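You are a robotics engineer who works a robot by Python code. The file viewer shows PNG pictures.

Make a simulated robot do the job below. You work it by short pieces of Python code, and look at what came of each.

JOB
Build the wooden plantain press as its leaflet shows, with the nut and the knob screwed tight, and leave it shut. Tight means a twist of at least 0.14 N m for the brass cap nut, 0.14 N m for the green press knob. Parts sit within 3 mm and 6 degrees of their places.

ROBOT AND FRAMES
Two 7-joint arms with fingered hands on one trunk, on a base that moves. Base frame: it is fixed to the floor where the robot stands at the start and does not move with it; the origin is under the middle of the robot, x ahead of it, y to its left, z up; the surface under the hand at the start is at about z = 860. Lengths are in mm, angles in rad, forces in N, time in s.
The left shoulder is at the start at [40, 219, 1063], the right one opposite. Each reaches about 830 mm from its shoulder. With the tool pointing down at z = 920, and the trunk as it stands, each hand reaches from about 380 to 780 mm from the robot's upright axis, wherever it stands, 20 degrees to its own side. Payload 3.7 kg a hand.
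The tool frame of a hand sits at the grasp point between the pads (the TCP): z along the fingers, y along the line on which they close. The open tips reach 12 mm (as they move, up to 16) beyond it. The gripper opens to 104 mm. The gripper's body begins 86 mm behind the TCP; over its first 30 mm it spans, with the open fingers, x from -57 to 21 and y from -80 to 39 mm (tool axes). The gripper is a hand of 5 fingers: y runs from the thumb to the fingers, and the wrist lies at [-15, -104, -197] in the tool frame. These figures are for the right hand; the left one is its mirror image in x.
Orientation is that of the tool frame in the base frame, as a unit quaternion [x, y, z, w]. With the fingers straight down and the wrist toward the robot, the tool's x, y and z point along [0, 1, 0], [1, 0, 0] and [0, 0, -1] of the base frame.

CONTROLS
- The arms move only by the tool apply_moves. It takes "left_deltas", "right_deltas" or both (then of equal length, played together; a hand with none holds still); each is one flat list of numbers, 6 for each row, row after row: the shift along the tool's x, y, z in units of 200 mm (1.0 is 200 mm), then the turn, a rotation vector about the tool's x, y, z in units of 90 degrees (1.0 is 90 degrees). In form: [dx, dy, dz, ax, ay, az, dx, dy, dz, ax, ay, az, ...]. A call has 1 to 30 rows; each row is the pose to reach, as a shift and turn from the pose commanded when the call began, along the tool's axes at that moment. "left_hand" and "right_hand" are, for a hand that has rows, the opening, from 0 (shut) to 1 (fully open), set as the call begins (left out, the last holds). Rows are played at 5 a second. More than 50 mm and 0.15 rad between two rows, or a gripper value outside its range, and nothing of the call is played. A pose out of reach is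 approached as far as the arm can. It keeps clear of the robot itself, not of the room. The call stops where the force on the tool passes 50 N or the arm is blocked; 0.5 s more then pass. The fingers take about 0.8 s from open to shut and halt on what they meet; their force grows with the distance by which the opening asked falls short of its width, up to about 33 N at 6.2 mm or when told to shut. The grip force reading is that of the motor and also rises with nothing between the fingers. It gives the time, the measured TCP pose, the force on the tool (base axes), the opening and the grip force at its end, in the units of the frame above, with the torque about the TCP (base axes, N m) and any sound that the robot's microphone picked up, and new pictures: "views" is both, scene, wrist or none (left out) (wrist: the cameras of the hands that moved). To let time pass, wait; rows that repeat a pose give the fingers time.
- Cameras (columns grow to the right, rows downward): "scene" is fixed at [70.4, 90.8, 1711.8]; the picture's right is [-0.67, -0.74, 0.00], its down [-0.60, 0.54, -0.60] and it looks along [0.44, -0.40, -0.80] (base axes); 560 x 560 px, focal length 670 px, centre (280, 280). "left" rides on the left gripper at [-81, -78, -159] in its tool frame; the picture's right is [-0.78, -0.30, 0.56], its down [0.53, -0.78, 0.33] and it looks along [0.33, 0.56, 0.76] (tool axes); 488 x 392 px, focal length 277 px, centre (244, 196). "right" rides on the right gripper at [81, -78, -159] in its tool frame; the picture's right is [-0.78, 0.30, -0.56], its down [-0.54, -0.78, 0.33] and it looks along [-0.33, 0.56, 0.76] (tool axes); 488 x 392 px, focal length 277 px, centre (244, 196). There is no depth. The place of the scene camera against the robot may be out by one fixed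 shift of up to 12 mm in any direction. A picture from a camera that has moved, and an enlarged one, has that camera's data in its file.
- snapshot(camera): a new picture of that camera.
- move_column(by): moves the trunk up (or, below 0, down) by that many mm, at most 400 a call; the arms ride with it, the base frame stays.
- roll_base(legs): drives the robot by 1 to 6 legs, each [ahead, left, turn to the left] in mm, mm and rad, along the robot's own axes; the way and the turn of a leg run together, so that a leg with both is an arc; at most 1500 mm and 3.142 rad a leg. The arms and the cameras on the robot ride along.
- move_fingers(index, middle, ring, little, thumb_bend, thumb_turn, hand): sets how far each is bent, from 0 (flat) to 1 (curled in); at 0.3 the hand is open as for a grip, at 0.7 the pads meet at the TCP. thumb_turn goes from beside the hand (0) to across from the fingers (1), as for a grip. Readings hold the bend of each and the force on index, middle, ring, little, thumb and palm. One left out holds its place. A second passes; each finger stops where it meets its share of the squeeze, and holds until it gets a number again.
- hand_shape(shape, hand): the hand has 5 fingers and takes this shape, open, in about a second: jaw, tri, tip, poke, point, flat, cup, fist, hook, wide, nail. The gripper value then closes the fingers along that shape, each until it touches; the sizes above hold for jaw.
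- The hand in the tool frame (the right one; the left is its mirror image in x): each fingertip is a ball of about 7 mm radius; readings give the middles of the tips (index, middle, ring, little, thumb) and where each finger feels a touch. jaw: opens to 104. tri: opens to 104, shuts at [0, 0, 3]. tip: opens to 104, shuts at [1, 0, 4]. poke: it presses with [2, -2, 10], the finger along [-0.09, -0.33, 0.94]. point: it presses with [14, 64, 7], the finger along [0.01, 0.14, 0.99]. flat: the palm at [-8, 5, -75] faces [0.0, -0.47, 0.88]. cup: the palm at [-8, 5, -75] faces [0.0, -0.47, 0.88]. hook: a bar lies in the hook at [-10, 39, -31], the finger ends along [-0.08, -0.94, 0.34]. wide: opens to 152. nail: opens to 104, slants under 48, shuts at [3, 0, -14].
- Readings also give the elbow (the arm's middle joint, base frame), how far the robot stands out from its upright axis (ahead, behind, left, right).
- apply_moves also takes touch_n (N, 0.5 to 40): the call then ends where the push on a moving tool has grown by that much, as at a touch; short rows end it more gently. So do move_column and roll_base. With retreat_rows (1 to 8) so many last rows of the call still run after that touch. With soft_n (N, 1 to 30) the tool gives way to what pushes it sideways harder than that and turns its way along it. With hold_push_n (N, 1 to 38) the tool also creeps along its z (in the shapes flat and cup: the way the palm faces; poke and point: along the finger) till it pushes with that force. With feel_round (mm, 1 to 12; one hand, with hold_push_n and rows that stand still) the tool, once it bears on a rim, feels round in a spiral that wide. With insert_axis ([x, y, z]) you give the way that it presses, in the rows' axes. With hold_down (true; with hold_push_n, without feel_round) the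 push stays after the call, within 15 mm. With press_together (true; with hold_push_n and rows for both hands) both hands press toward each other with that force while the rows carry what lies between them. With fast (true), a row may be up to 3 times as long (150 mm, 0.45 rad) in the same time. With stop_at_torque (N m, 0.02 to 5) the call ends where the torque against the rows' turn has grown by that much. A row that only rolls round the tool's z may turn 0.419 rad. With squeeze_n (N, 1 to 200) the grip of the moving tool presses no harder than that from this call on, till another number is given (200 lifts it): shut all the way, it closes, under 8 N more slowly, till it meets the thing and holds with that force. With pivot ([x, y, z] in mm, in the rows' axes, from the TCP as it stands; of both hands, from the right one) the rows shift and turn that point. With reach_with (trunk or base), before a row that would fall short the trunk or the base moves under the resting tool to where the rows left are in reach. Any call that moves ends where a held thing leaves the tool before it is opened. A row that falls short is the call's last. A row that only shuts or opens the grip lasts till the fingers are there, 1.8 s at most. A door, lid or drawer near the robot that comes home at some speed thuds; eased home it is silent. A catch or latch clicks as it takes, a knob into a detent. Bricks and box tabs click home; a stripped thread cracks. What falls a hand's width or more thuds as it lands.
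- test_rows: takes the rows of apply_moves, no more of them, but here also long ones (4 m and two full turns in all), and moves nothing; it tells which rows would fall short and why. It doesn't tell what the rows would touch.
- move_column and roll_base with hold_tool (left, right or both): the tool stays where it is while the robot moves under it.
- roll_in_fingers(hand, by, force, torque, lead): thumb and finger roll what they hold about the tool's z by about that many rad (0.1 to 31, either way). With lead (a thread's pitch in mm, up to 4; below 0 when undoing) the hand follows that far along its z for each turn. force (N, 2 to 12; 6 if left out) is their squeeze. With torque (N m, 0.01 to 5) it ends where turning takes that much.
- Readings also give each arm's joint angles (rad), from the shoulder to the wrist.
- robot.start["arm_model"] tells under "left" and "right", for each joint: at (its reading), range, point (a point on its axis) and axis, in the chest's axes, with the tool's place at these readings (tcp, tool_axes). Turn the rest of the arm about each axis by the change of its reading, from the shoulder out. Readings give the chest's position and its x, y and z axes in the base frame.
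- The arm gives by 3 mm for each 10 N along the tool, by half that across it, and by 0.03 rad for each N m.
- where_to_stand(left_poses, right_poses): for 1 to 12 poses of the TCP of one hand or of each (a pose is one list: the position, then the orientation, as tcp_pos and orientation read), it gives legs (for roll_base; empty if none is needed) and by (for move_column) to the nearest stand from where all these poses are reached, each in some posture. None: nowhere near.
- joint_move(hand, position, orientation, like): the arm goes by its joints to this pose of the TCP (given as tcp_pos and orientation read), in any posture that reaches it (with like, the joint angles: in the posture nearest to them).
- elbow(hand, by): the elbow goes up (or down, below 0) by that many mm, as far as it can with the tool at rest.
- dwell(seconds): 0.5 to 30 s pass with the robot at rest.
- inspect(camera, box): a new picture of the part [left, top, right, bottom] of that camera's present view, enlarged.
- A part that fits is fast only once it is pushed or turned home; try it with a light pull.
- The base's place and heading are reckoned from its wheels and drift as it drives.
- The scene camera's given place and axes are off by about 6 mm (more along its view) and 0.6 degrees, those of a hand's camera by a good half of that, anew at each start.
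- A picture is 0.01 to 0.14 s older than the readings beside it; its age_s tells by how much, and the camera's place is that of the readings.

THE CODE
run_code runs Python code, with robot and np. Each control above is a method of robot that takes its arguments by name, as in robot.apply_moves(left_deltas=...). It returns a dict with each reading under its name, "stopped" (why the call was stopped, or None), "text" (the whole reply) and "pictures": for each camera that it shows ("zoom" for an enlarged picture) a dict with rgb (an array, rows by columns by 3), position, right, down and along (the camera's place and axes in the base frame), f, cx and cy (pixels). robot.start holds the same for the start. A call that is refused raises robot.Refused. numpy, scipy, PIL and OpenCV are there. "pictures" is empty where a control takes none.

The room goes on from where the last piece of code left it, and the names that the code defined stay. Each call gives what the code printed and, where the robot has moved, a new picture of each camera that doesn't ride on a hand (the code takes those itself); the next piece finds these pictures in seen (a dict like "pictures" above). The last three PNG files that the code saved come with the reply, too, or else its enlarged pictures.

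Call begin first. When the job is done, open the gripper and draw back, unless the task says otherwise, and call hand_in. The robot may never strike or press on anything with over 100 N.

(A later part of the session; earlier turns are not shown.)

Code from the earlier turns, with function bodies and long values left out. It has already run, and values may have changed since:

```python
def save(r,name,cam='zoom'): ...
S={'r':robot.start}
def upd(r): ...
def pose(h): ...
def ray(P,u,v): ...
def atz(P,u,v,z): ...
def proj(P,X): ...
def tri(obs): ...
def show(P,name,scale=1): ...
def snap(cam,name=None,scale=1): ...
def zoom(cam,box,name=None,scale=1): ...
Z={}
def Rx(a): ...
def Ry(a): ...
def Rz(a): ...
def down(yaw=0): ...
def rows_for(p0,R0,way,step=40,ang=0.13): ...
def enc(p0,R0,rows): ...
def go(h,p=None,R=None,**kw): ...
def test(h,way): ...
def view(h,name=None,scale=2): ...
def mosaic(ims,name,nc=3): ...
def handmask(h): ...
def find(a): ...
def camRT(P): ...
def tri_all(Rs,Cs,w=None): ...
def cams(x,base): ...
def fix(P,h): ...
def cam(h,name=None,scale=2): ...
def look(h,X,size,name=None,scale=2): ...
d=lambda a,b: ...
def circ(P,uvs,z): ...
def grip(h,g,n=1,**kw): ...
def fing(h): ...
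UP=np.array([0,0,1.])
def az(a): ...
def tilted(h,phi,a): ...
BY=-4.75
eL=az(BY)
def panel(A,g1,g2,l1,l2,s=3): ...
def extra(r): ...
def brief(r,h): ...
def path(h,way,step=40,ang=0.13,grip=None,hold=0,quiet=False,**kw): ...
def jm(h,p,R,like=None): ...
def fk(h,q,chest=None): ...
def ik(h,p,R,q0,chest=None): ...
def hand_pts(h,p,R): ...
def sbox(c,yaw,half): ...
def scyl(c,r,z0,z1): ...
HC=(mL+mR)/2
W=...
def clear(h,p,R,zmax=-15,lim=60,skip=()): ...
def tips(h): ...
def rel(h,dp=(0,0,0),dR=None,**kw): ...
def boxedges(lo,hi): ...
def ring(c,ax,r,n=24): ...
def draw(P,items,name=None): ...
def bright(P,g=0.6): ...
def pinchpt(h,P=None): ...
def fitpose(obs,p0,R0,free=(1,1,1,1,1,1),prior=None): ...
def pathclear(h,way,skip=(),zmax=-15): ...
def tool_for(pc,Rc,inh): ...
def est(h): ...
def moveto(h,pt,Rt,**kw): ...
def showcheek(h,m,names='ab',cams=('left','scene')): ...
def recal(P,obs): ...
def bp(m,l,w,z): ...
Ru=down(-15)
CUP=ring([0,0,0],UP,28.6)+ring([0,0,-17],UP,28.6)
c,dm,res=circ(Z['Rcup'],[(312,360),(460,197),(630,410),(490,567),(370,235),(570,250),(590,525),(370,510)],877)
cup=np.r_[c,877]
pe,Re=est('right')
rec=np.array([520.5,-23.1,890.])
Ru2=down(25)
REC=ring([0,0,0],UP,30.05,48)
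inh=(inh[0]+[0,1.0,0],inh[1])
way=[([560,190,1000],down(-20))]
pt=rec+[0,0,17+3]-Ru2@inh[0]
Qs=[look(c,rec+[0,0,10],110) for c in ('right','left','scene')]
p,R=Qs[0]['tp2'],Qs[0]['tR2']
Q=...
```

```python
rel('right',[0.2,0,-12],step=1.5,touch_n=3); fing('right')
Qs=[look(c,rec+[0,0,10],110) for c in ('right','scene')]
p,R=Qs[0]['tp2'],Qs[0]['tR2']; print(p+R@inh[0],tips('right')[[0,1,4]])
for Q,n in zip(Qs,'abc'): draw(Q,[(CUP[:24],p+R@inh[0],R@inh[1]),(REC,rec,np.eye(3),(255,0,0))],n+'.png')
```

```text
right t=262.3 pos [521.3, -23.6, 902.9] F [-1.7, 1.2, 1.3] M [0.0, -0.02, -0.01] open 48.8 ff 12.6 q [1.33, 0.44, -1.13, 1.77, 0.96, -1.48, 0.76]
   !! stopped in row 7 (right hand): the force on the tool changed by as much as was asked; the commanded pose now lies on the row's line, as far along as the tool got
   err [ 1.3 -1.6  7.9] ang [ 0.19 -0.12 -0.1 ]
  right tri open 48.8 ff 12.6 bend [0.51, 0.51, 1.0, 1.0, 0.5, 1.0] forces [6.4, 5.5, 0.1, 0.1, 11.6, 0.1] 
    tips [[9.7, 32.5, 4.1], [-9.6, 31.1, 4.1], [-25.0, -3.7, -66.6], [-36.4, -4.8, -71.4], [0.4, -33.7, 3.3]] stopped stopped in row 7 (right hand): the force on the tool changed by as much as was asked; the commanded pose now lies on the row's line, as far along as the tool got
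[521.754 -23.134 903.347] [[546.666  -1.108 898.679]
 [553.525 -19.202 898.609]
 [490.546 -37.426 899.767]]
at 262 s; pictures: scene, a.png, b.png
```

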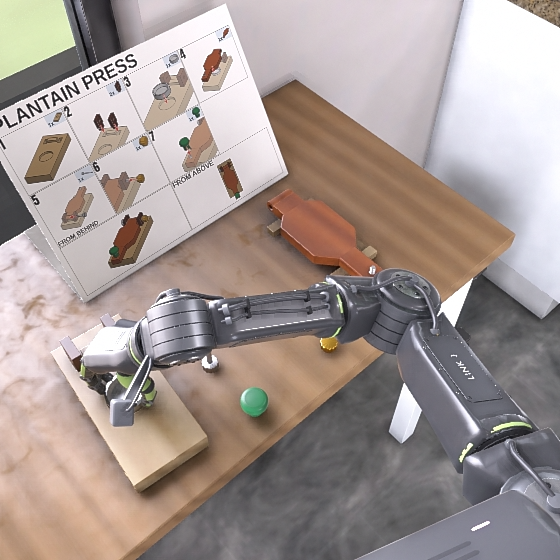

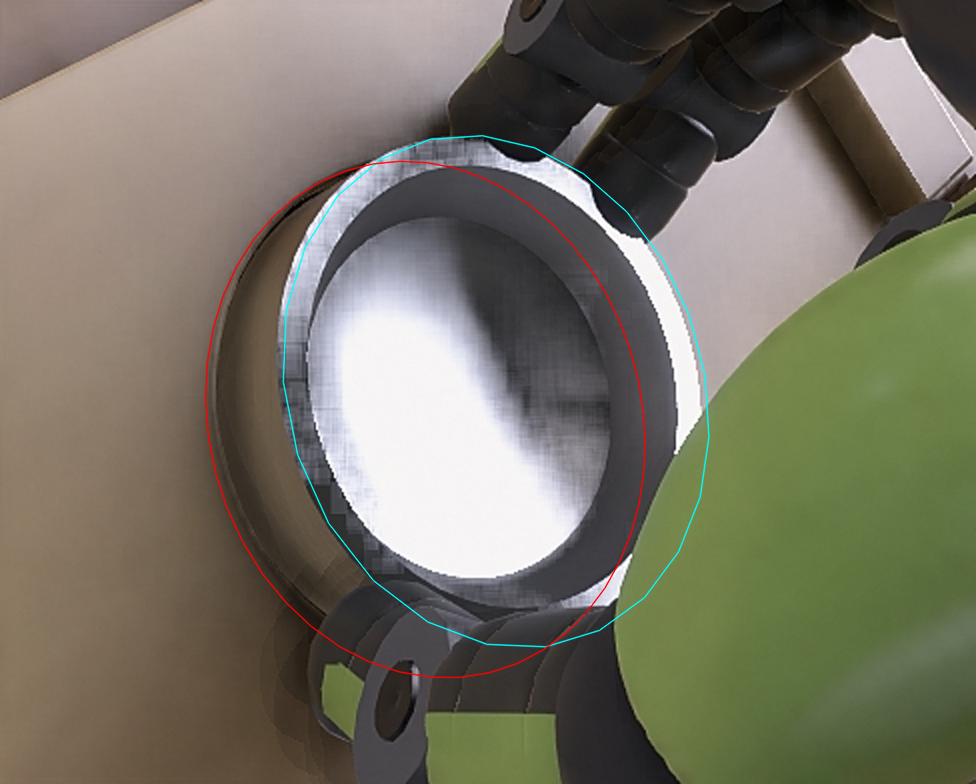

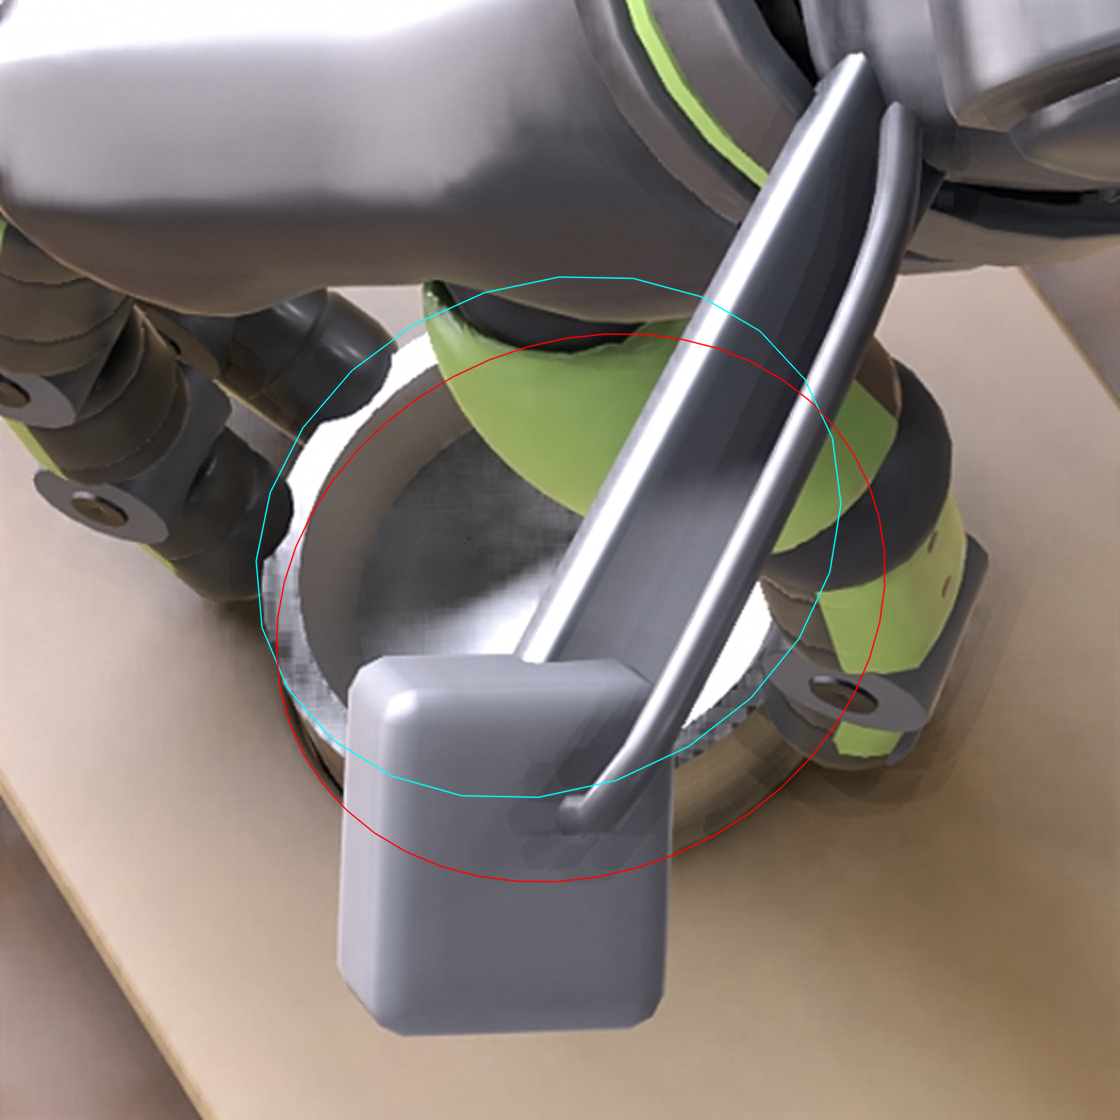

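```python
rel('right',[-0.5,0.3,0.3],step=1)
r=grip('right',0.7,5); extra(r)
rel('right',[0,0,45],step=10)
Qs=[look(c,rec+[0,0,10],110) for c in ('right','left')]
for Q,n in zip(Qs,'abc'): draw(Q,[(CUP[:24],rec+[0,0,8],np.eye(3)),(REC,rec,np.eye(3),(255,0,0))],n+'.png')
```

```text
right t=262.6 pos [521.4, -23.6, 902.9] F [-0.5, 0.1, 0.9] M [0.03, 0.01, 0.02] open 48.8 ff 12.0 q [1.33, 0.43, -1.13, 1.77, 0.96, -1.48, 0.76]
   err [ 0.6 -0.3 -0.3] ang [0. 0. 0.]
  right tri open 72.9 ff 0.1 bend [0.42, 0.42, 0.95, 0.96, 0.42, 0.99] forces [0.0, 0.1, 0.1, 0.0, 0.0, 0.0] 
    tips [[9.0, 43.9, 3.9], [-9.7, 44.3, 4.0], [-24.3, -6.4, -54.0], [-35.7, -8.1, -62.4], [0.4, -44.6, 2.7]] stopped None
right t=266.1 pos [521.3, -23.7, 946.3] F [-0.2, 0.4, 0.9] M [-0.01, 0.02, -0.03] open 73.0 ff 0.1 q [1.41, 0.41, -1.08, 1.74, 1.03, -1.56, 0.74]
   err [ 0.5  0.2 -1.7] ang [0. 0. 0.]
at 266 s; pictures: scene, a.png, b.png
```

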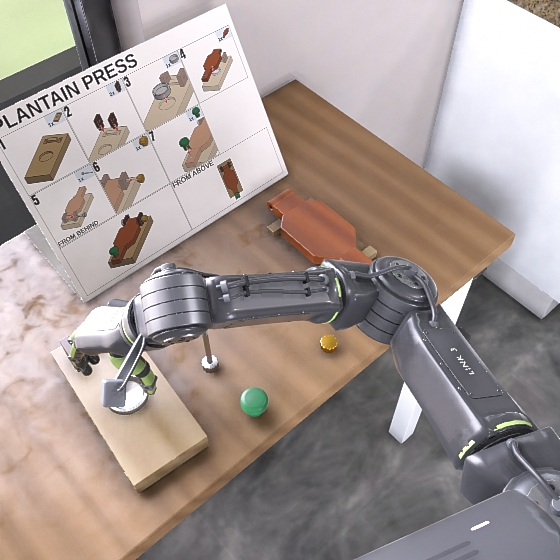

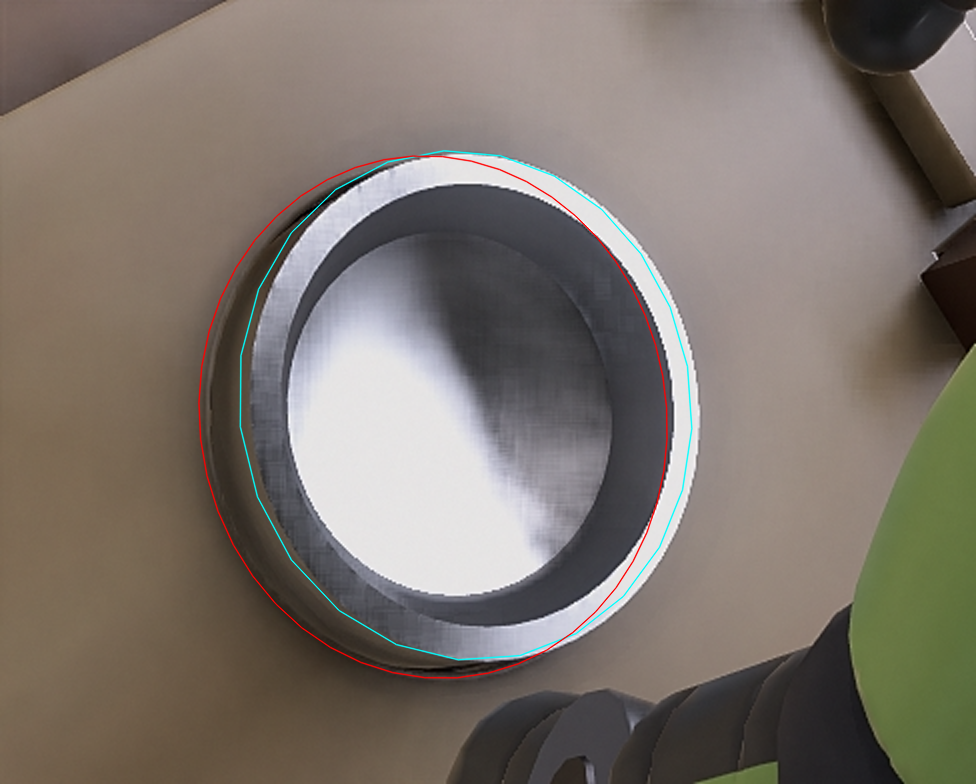

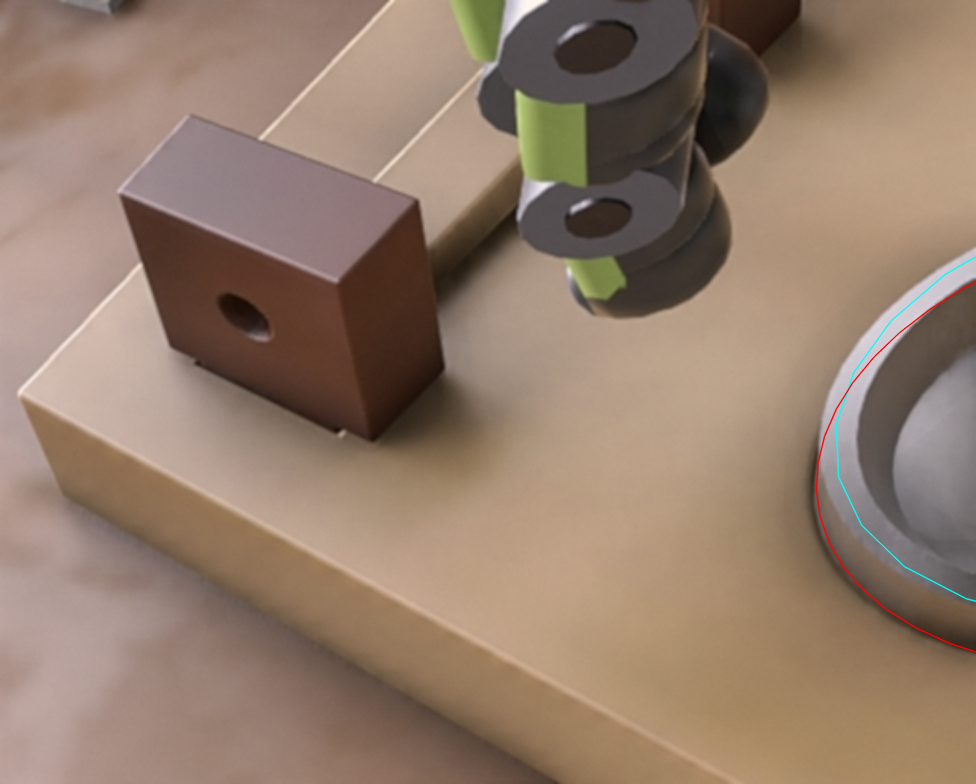

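```python
upd(robot.hand_shape(shape='tip',hand='right')); grip('right',0.03,5)
moveto('right',rec+[0,0,18],Ru2,step=8,touch_n=3)
r=rel('right',[0,0,-20],step=1.5,touch_n=12)
print(upd(robot.dwell(seconds=0.6))['right_contact_force']); extra(S['r']); print(pinchpt('right'))
rel('right',[0,0,60],step=10)
Qs=[look(c,rec+[0,0,10],110) for c in ('right','scene')]
for Q,n in zip(Qs,'abc'): draw(Q,[(CUP[:24],rec+[0,0,8],np.eye(3)),(REC,rec,np.eye(3),(255,0,0))],n+'.png')
```

```text
right tip open 5.2 ff 0.1 bend [0.68, 0.93, 0.95, 0.96, 0.67, 1.0] forces [0.0, 0.0, 0.0, 0.0, 0.0, 0.0] 
    tips [[0.8, 7.6, 3.3], [-9.5, -3.5, -46.7], [-24.3, -6.4, -54.0], [-35.7, -7.5, -60.8], [-0.1, -12.5, 2.3]] stopped None
right t=275.3 pos [518.5, -22.1, 908.6] F [-0.3, -0.8, -1.2] M [0.01, -0.03, 0.0] open 4.3 ff 0.0 q [1.33, 0.43, -1.11, 1.78, 0.95, -1.5, 0.76]
   err [-2.2  0.2  1.3] ang [-0.19  0.09 -0.04]
right t=278.6 pos [520.3, -20.8, 898.9] F [-0.2, 0.1, 0.4] M [-0.01, -0.01, -0.02] open 4.9 ff 0.1 q [1.31, 0.43, -1.12, 1.78, 0.93, -1.48, 0.76]
   !! stopped in row 14 (right hand): the force on the tool changed by as much as was asked; the commanded pose now lies on the row's line, as far along as the tool got
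   err [ 1.8  1.3 10.3] ang [ 0.36 -0.5   0.16]
[-0.2, 0.4, 1.2]
[519.809 -21.262 895.128]
right t=280.8 pos [520.4, -22.9, 959.8] F [-0.7, 0.4, -1.1] M [0.02, 0.0, -0.01] open 3.5 ff 0.0 q [1.42, 0.4, -1.05, 1.74, 1.03, -1.58, 0.73]
   err [ 0.1 -2.   1.3] ang [0. 0. 0.]
at 281 s; pictures: scene, a.png, b.png
```

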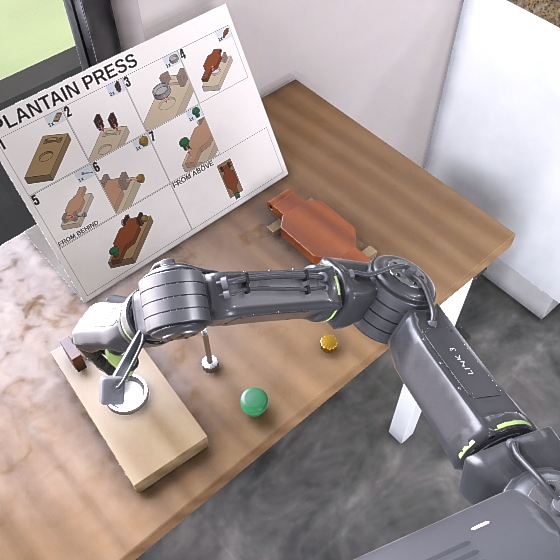

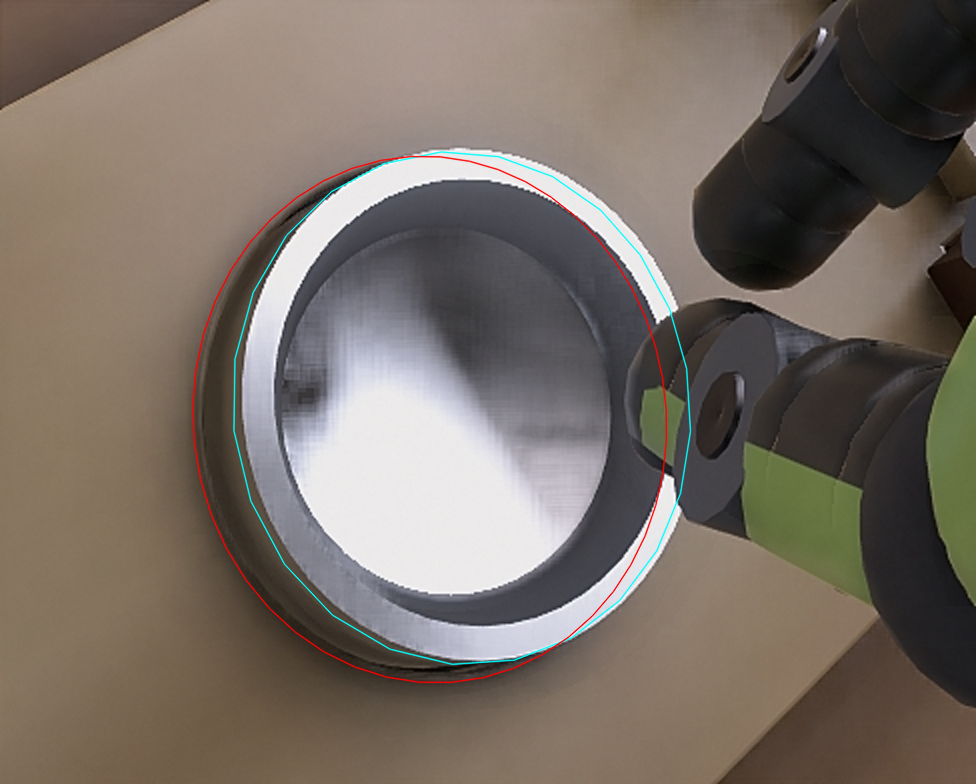

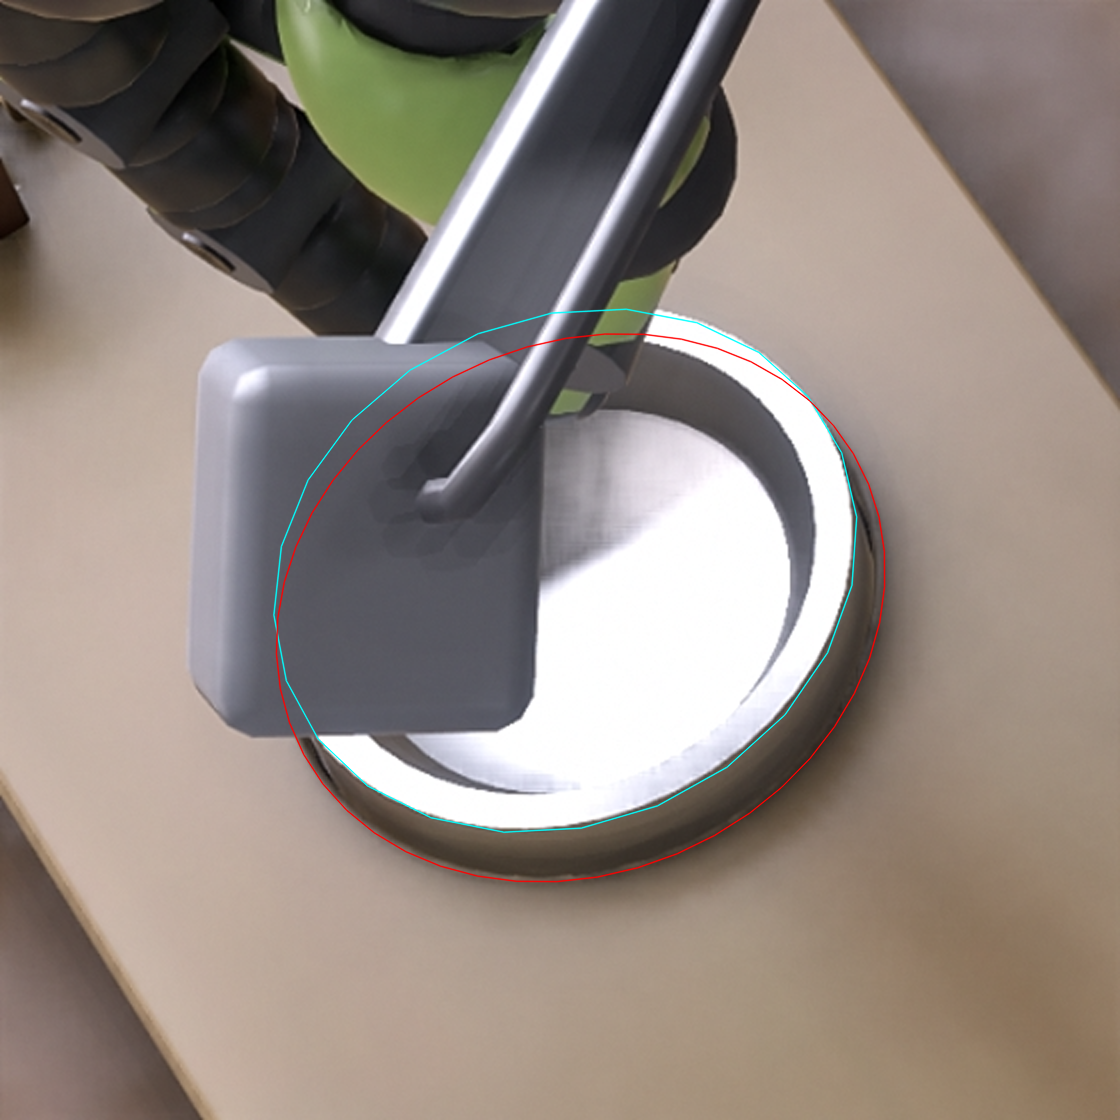

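```python
W['cup']=scyl(rec[:2],29,890,898)
way=[(pose('right')[0]+[0,0,100],Ru2),([560,-250,1060],down(20)),([640,-330,1000],Rx(-20)@down(-10))]
test('right',way); pathclear('right',way)
path('right',way); upd(robot.hand_shape(shape='tri',hand='right'))
Z['Rh1']=look('right',[640,-415,885],110,'a.png')
Z['Rh1b']=look('right',[540,-420,885],330,'b.png')
```

```text
every row is in reach
right fingertips at the last pose, as now bent (base frame): [[649.0, -331.0, 994.0], [634.0, -320.0, 1044.0], [628.0, -332.0, 1057.0], [625.0, -341.0, 1067.0], [631.0, -329.0, 994.0]]
  pathclear {'leaflet': 22}
right t=284.5 pos [640.7, -332.0, 995.4] F [-0.1, 0.1, -0.3] M [0.02, 0.01, -0.02] open 3.5 ff 0.0 q [1.53, 0.65, -1.08, 1.31, 0.71, -1.63, 0.49]
   err [ 0.7 -2.  -4.6] ang [ 0.04 -0.08 -0.12]
at 285 s; pictures: scene, a.png, b.png
```

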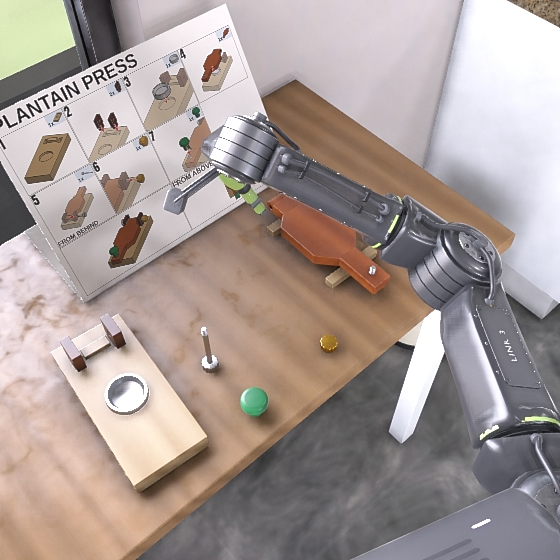

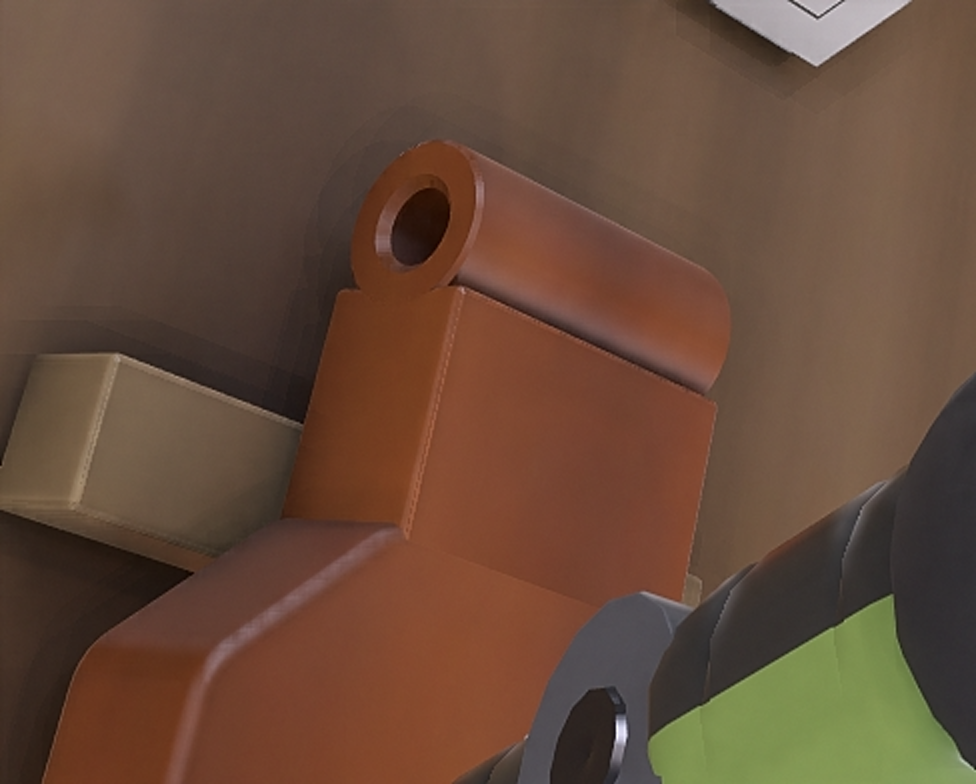

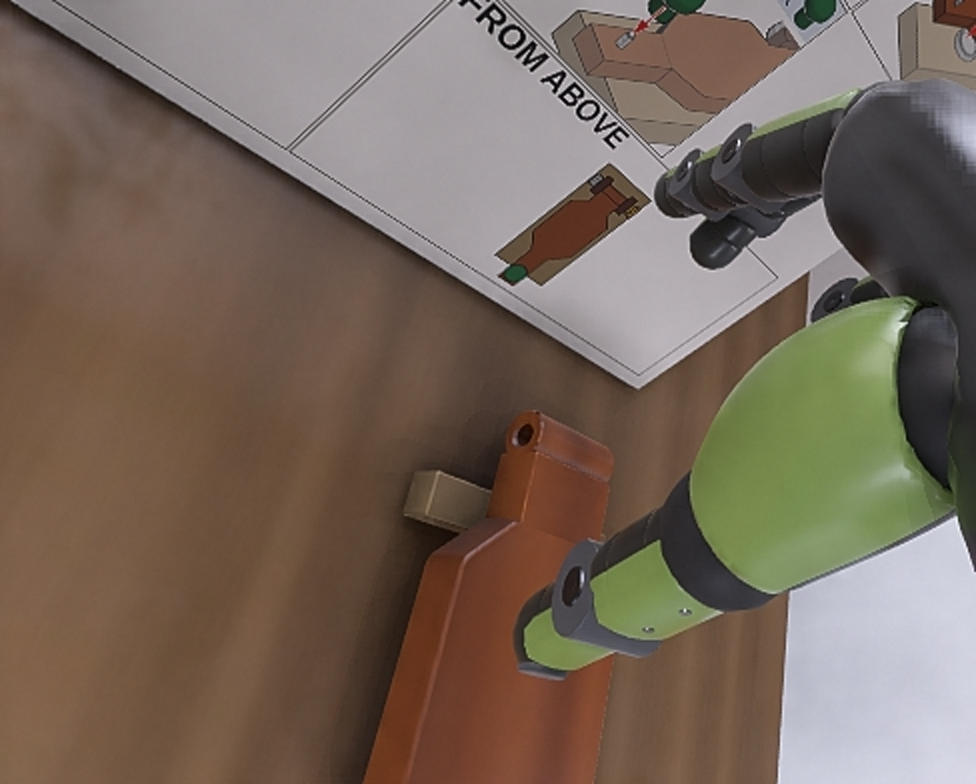

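```python
def atplane(P,u,v,p0,n):
    o,dd=ray(P,u,v); return o+dd*((np.array(p0)-o)@n)/(dd@n)
Q=Z['Rh1']
for k,uv in dict(FL=(460,287),FR=(718,402),NL=(406,538)).items(): print(k,atz(Q,*uv,894))
yl=atz(Q,460,287,894)[1]
for k,uv in dict(hole=(414,222),FLb=(337,292),h1=(425,174),h2=(398,271),h3=(374,235),h4=(451,205),b1=(440,140),b2=(351,255),b3=(484,200)).items(): print(k,atplane(Q,*uv,[0,yl,0],np.array([0,1,0])))
print(tri([(Q,414,222),(Z['Slev2'],57,381),(Z['Rlev'],515,267)]))
way=[(np.array([560,-380,1010]),down(30)),([548,-420,990],down(90))]
test('right',way+[([548,-420,887],down(90))]); pathclear('right',way)
path('right',way)
Z['Rh2']=look('right',[530,-420,890],330,'a.png')
```

```text
FL [ 646.733 -398.401  894.   ]
FR [ 646.89  -444.577  894.   ]
NL [ 620.49  -398.911  894.   ]
hole [ 654.33  -398.401  884.412]
FLb [ 646.62  -398.401  874.71 ]
h1 [ 659.893 -398.401  884.32 ]
h2 [ 648.776 -398.401  883.745]
h3 [ 653.052 -398.401  878.443]
h4 [ 656.067 -398.401  889.652]
b1 [ 663.83  -398.401  885.426]
b2 [ 650.841 -398.401  875.482]
b3 [ 656.424 -398.401  894.623]
(array([ 654.109, -397.674,  884.724]), [[-2.9, -0.2], [0.3, 1.7], [5.0, 0.7]])
every row is in reach
right fingertips at the last pose, as now bent (base frame): [[539.0, -360.0, 886.0], [556.0, -366.0, 885.0], [572.0, -424.0, 944.0], [584.0, -425.0, 950.0], [547.0, -475.0, 887.0]]
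  pathclear {'leaflet': 33}
right t=289.3 pos [548.8, -415.2, 992.7] F [-0.4, -0.1, 1.0] M [-0.01, 0.01, -0.03] open 98.6 ff 0.1 q [1.8, 0.61, -1.34, 0.21, 1.91, -2.0, -1.72]
   !! right hand out of reach, approached as far as the arm can: row 15 (row 15: joint 6 at its end (1 is at the shoulder); short by 3.0 mm and 0.052 rad)
   err [0.8 4.8 2.7] ang [ 0.11 -0.   -2.86]
Traceback (most recent call last):
  File "code67", line 11, in <module>
    path('right',way)
    ~~~~^^^^^^^^^^^^^
  File "code27", line 19, in path
    if 'out of reach' in r['text']: raise RuntimeError('fell short')
                                    ^^^^^^^^^^^^^^^^^^^^^^^^^^^^^^^^
RuntimeError: fell short
at 289 s; pictures: scene
```

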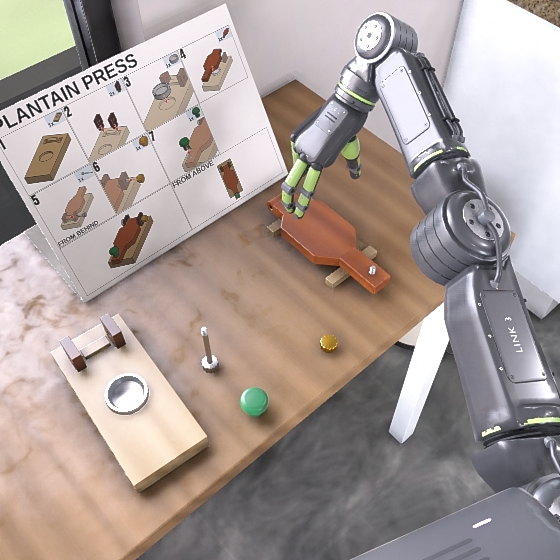

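```python
LY=-0.6  # provisional lever yaw
Rl=tilted('right',0,15); Rl2=tilted('right',BY,15)
hinge=np.r_[HC[:2],908.1]
pl=hinge-eL*107
test('right',[([548,-420,990],Rl),([548,-420,887],Rl),([548,-420,1030],Rl),([520,-200,1060],Rl2),(pl+[0,0,100],Rl2),(pl+[0,0,3],Rl2)])
clear('right',pl+[0,0,3],Rl2)
go('right',[548,-420,985],Rl)
Z['Rh2']=look('right',[530,-420,890],330,'a.png')
Z['Sh2']=look('scene',[530,-420,890],270,'b.png')
```

```text
every row is in reach
right fingertips at the last pose, as now bent (base frame): [[499.0, 37.0, 905.0], [517.0, 36.0, 909.0], [511.0, -29.0, 970.0], [521.0, -31.0, 979.0], [498.0, -80.0, 909.0]]
  clear {'base': (33, [14, 34, -16]), 'chR': (53, [-54, 4, -20]), 'chL': (48, [-54, 6, -20]), 'cup': (28, [6, -26, -16])}
right t=291.0 pos [545.7, -420.7, 984.3] F [-0.4, 0.9, 0.4] M [-0.03, 0.02, 0.01] open 98.6 ff 0.0 q [1.65, 0.96, -1.2, 0.87, 2.0, -1.72, -1.61]
   err [-2.3 -0.7 -0.7] ang [ 0.03 -0.06 -0.23]
at 291 s; pictures: scene, a.png, b.png
```

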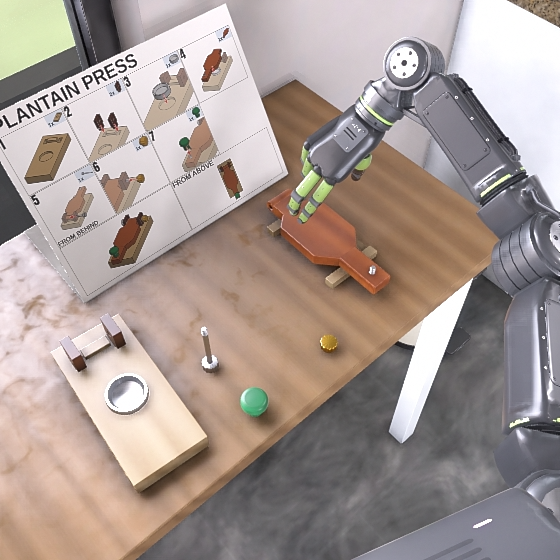

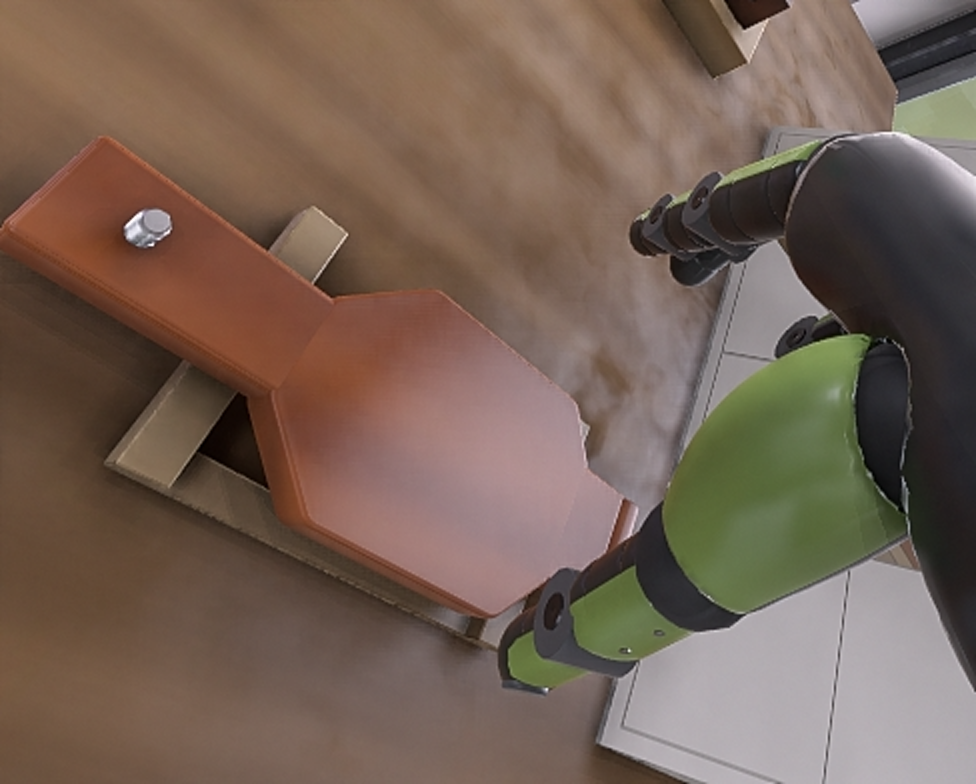

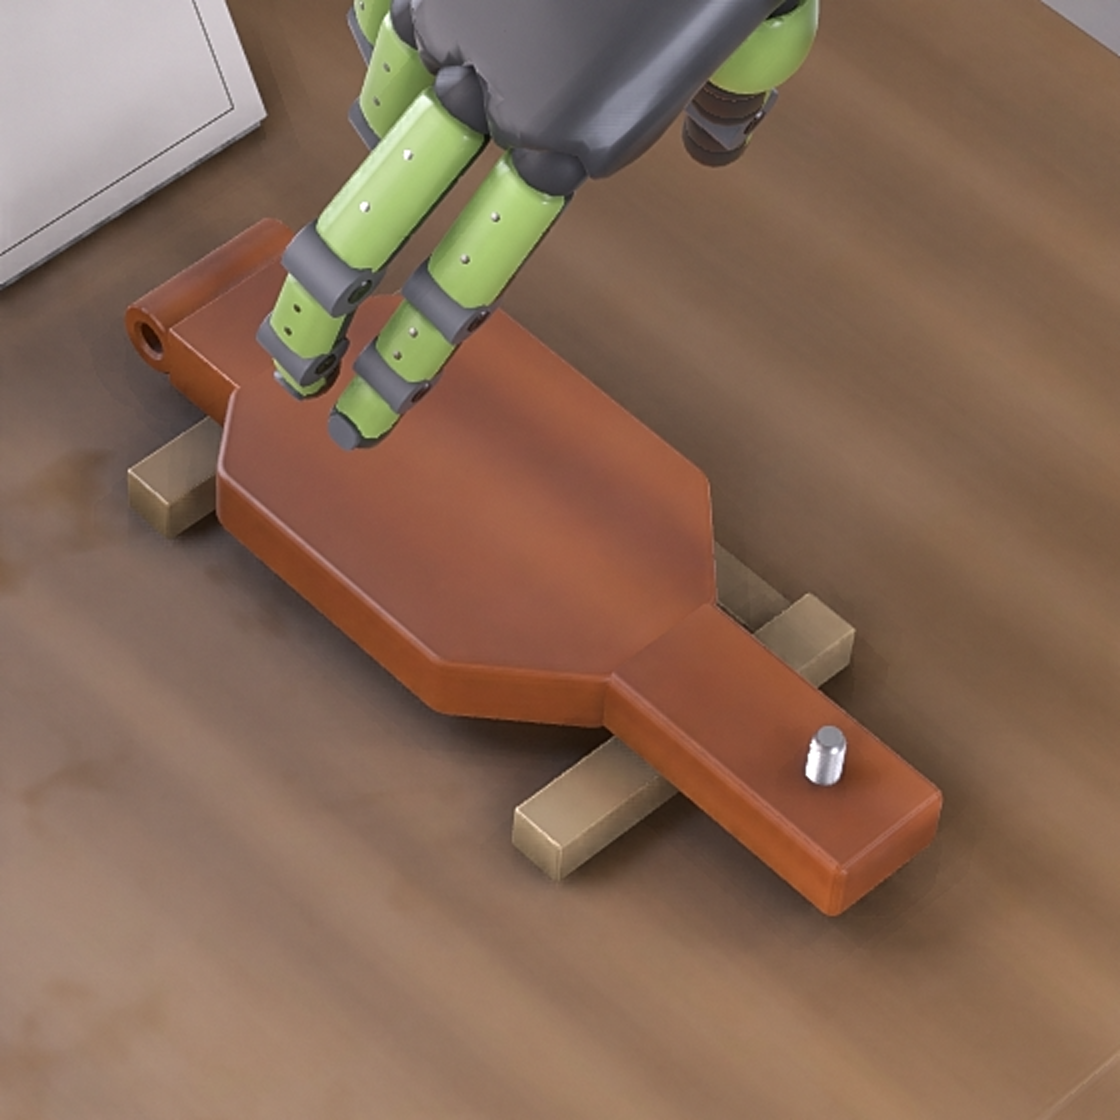

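```python
ol=[(-7.6,23),(-34,23),(-52,44.5),(-130.5,44.5),(-160,17.8),(-236,17.8)]; ol=ol+[(a,-b) for a,b in ol[::-1]]
LEV=[(np.array([*ol[i-1],z]),np.array([*ol[i],z])) for i in range(len(ol)) for z in (10,)]+[(np.array([*o,10.]),np.array([*o,-10.])) for o in ol]
LEV+=ring([0,23,0],[0,1,0],10)+ring([0,-23,0],[0,1,0],10)+ring([0,23,0],[0,1,0],5.5)+ring([-213.3,0,25],UP,3)+ring([-213.3,0,10],UP,4)
pLv=np.array([654.2,-420.8,884.]); RLv=Rz(-0.7)
draw(Z['Sh2'],[(LEV,pLv,RLv)],'b.png')
Rl=tilted('right',-0.7,15)
gL=pLv+RLv@[-106,0,0.5]
grip('right',1.0,4)
t=np.array(S['r']['right_fingertips']); off=np.array([0,((t[0,1]+t[1,1])/2+t[4,1])/2,3.0]); print(off)
moveto('right',gL-Rl@off+[0,0,28],Rl,step=15,hold=1)
Q=look('right',gL,260); draw(Q,[(LEV,pLv,RLv)],'a.png'); print((tips('right')[[0,1,4]]+Q['tp2']-Q['tp']-pLv)@RLv)
```

```text
right tri open 98.6 ff 0.0 bend [0.3, 0.3, 0.95, 0.96, 0.33, 0.97] forces [0.1, 0.0, 0.0, 0.0, 0.0, 0.0] 
    tips [[9.4, 58.5, 3.3], [-8.9, 59.0, 4.7], [-24.3, -6.4, -54.0], [-37.0, -8.3, -60.7], [1.5, -58.7, 2.5]] stopped None
[0.    0.025 3.   ]
right t=293.3 pos [546.7, -418.5, 915.5] F [-0.6, 0.4, 0.2] M [-0.01, 0.0, -0.01] open 98.6 ff 0.1 q [1.48, 1.01, -1.18, 0.96, 2.01, -1.59, -1.66]
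   err [-0.2  1.2  0.1] ang [0.07 0.01 0.33]
[[-116.209   58.493   26.051]
 [ -98.178   59.104   29.455]
 [-108.054  -58.66    28.784]]
at 293 s; pictures: scene, b.png, a.png
```

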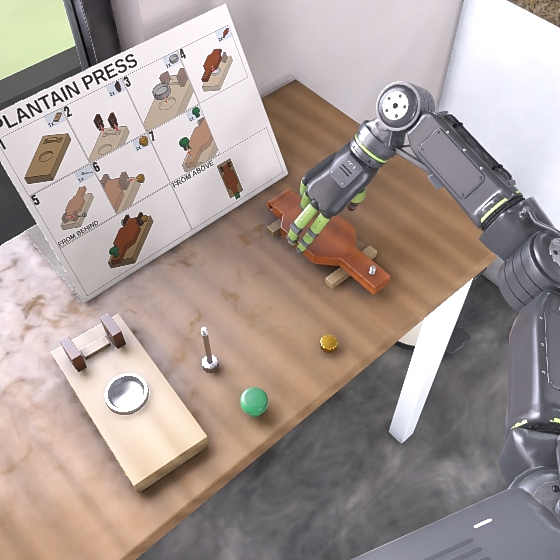

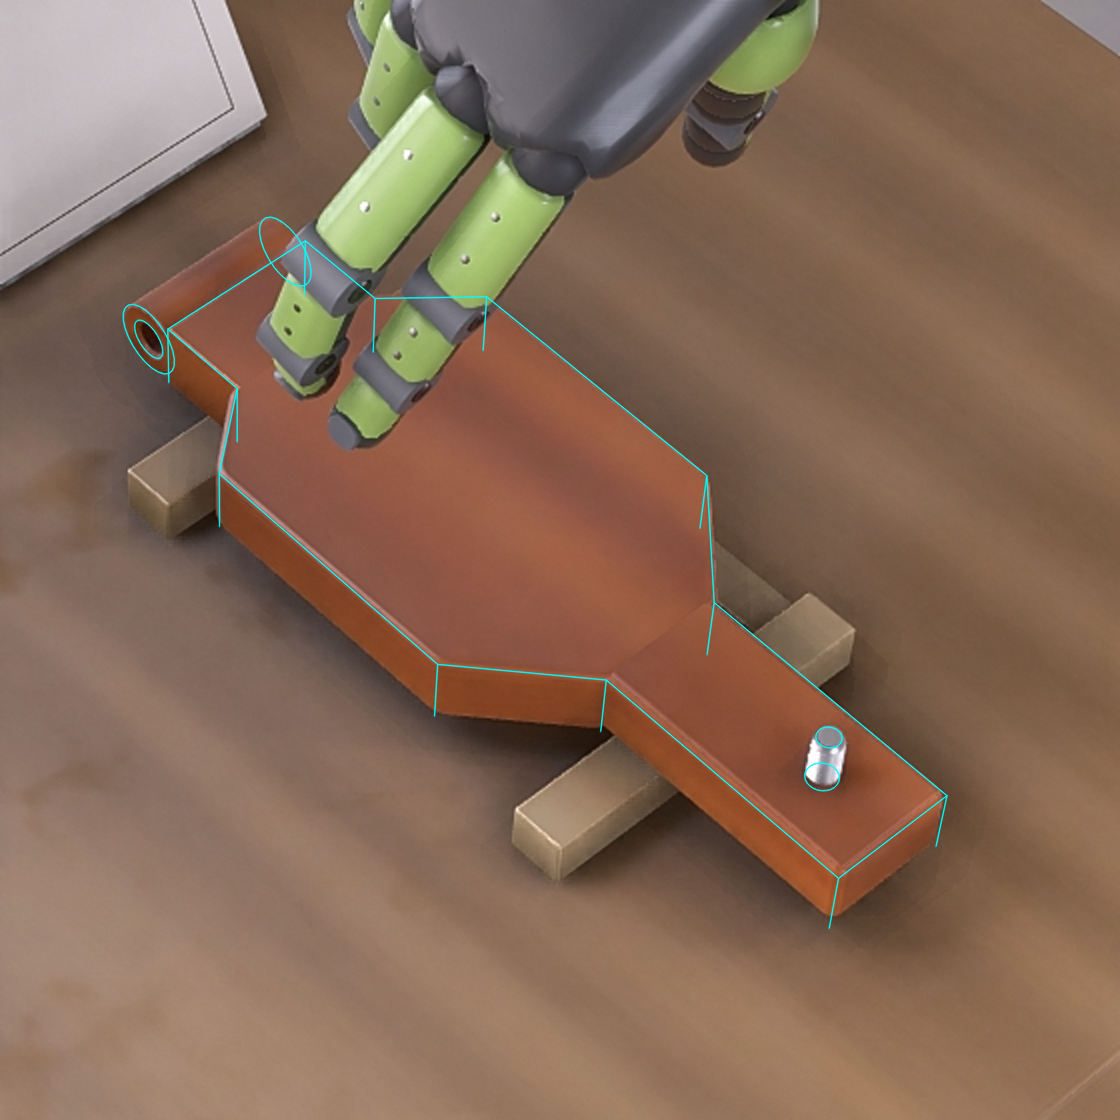

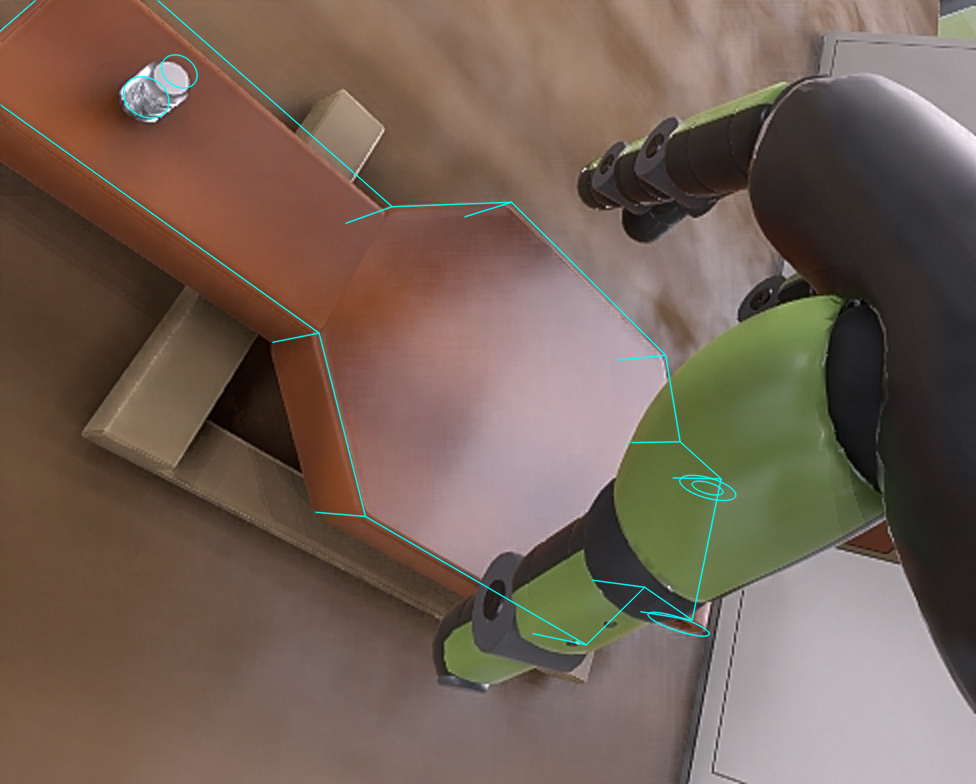

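```python
moveto('right',gL-Rl@off,Rl,step=7,touch_n=3)
Q=cam('right'); print((tips('right')[[0,1,4]]+Q['tp2']-Q['tp']-pLv)@RLv)
grip('right',0.0,7,squeeze_n=22)
pe,Re=est('right'); inh=(Re.T@(pLv-pe),Re.T@RLv)
rel('right',[0,0,8],step=3); fing('right')
if min(S['r']['right_finger forces'][i] for i in (0,1,4))>2:
    rel('right',[0,0,27],step=6); fing('right')
print(upd(robot.dwell(seconds=0.6))['right_contact_force'],S['r']['right_moment'])
Q=look('right',gL+[0,0,35],260); p,R=Q['tp2'],Q['tR2']; draw(Q,[(LEV,p+R@inh[0],R@inh[1])],'a.png')
Q=look('scene',[530,-420,920],290); draw(Q,[(LEV,p+R@inh[0],R@inh[1])],'b.png')
```

```text
right t=294.9 pos [546.6, -418.5, 889.5] F [0.4, 0.3, -0.3] M [0.01, 0.02, -0.01] open 98.6 ff 0.0 q [1.42, 1.02, -1.17, 0.98, 2.01, -1.54, -1.68]
   err [-0.9  0.1  2.2] ang [0.08 0.16 0.21]
[[-115.385   58.974   -0.583]
 [ -97.343   59.512    2.78 ]
 [-107.687  -58.212    2.073]]
  right tri open 86.3 ff 22.1 bend [0.38, 0.37, 1.0, 1.0, 0.37, 0.98] forces [10.9, 10.5, 0.1, 0.0, 22.1, 0.1] 
    tips [[7.8, 49.5, 4.5], [-9.4, 50.1, 4.1], [-24.7, -7.1, -62.5], [-35.4, -7.7, -68.0], [-0.3, -49.4, 2.5]] stopped None
right t=297.9 pos [547.3, -418.8, 896.5] F [-0.6, 0.0, -2.1] M [-0.02, 0.0, -0.04] open 86.6 ff 22.1 q [1.43, 1.02, -1.17, 0.97, 2.01, -1.55, -1.66]
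   err [ 0.6 -0.1 -0.6] ang [0.11 0.01 0.02]
  right tri open 86.6 ff 22.1 bend [0.37, 0.37, 1.0, 1.0, 0.37, 0.98] forces [10.9, 10.8, 0.0, 0.0, 21.7, 0.0] 
    tips [[7.8, 49.5, 4.5], [-9.4, 50.1, 4.1], [-24.5, -3.5, -66.2], [-37.2, -5.9, -71.3], [-0.3, -49.4, 2.5]] stopped None
right t=299.1 pos [548.1, -420.5, 923.4] F [0.1, -0.1, -2.4] M [0.01, -0.01, 0.0] open 86.6 ff 21.8 q [1.51, 1.02, -1.2, 0.97, 2.02, -1.58, -1.64]
   err [ 0.8 -1.7 -0.1] ang [-0.28 -0.35 -0.5 ]
  right tri open 86.6 ff 21.8 bend [0.37, 0.37, 1.0, 1.0, 0.37, 0.98] forces [10.8, 10.8, 0.0, 0.0, 21.7, 0.1] 
    tips [[7.8, 49.5, 4.5], [-9.4, 50.1, 4.1], [-24.5, -3.5, -66.2], [-37.2, -5.9, -71.3], [-0.3, -49.4, 2.5]] stopped None
[-0.2, 0.0, -2.5] [0.02, 0.01, -0.02]
at 300 s; pictures: scene, a.png, b.png
```

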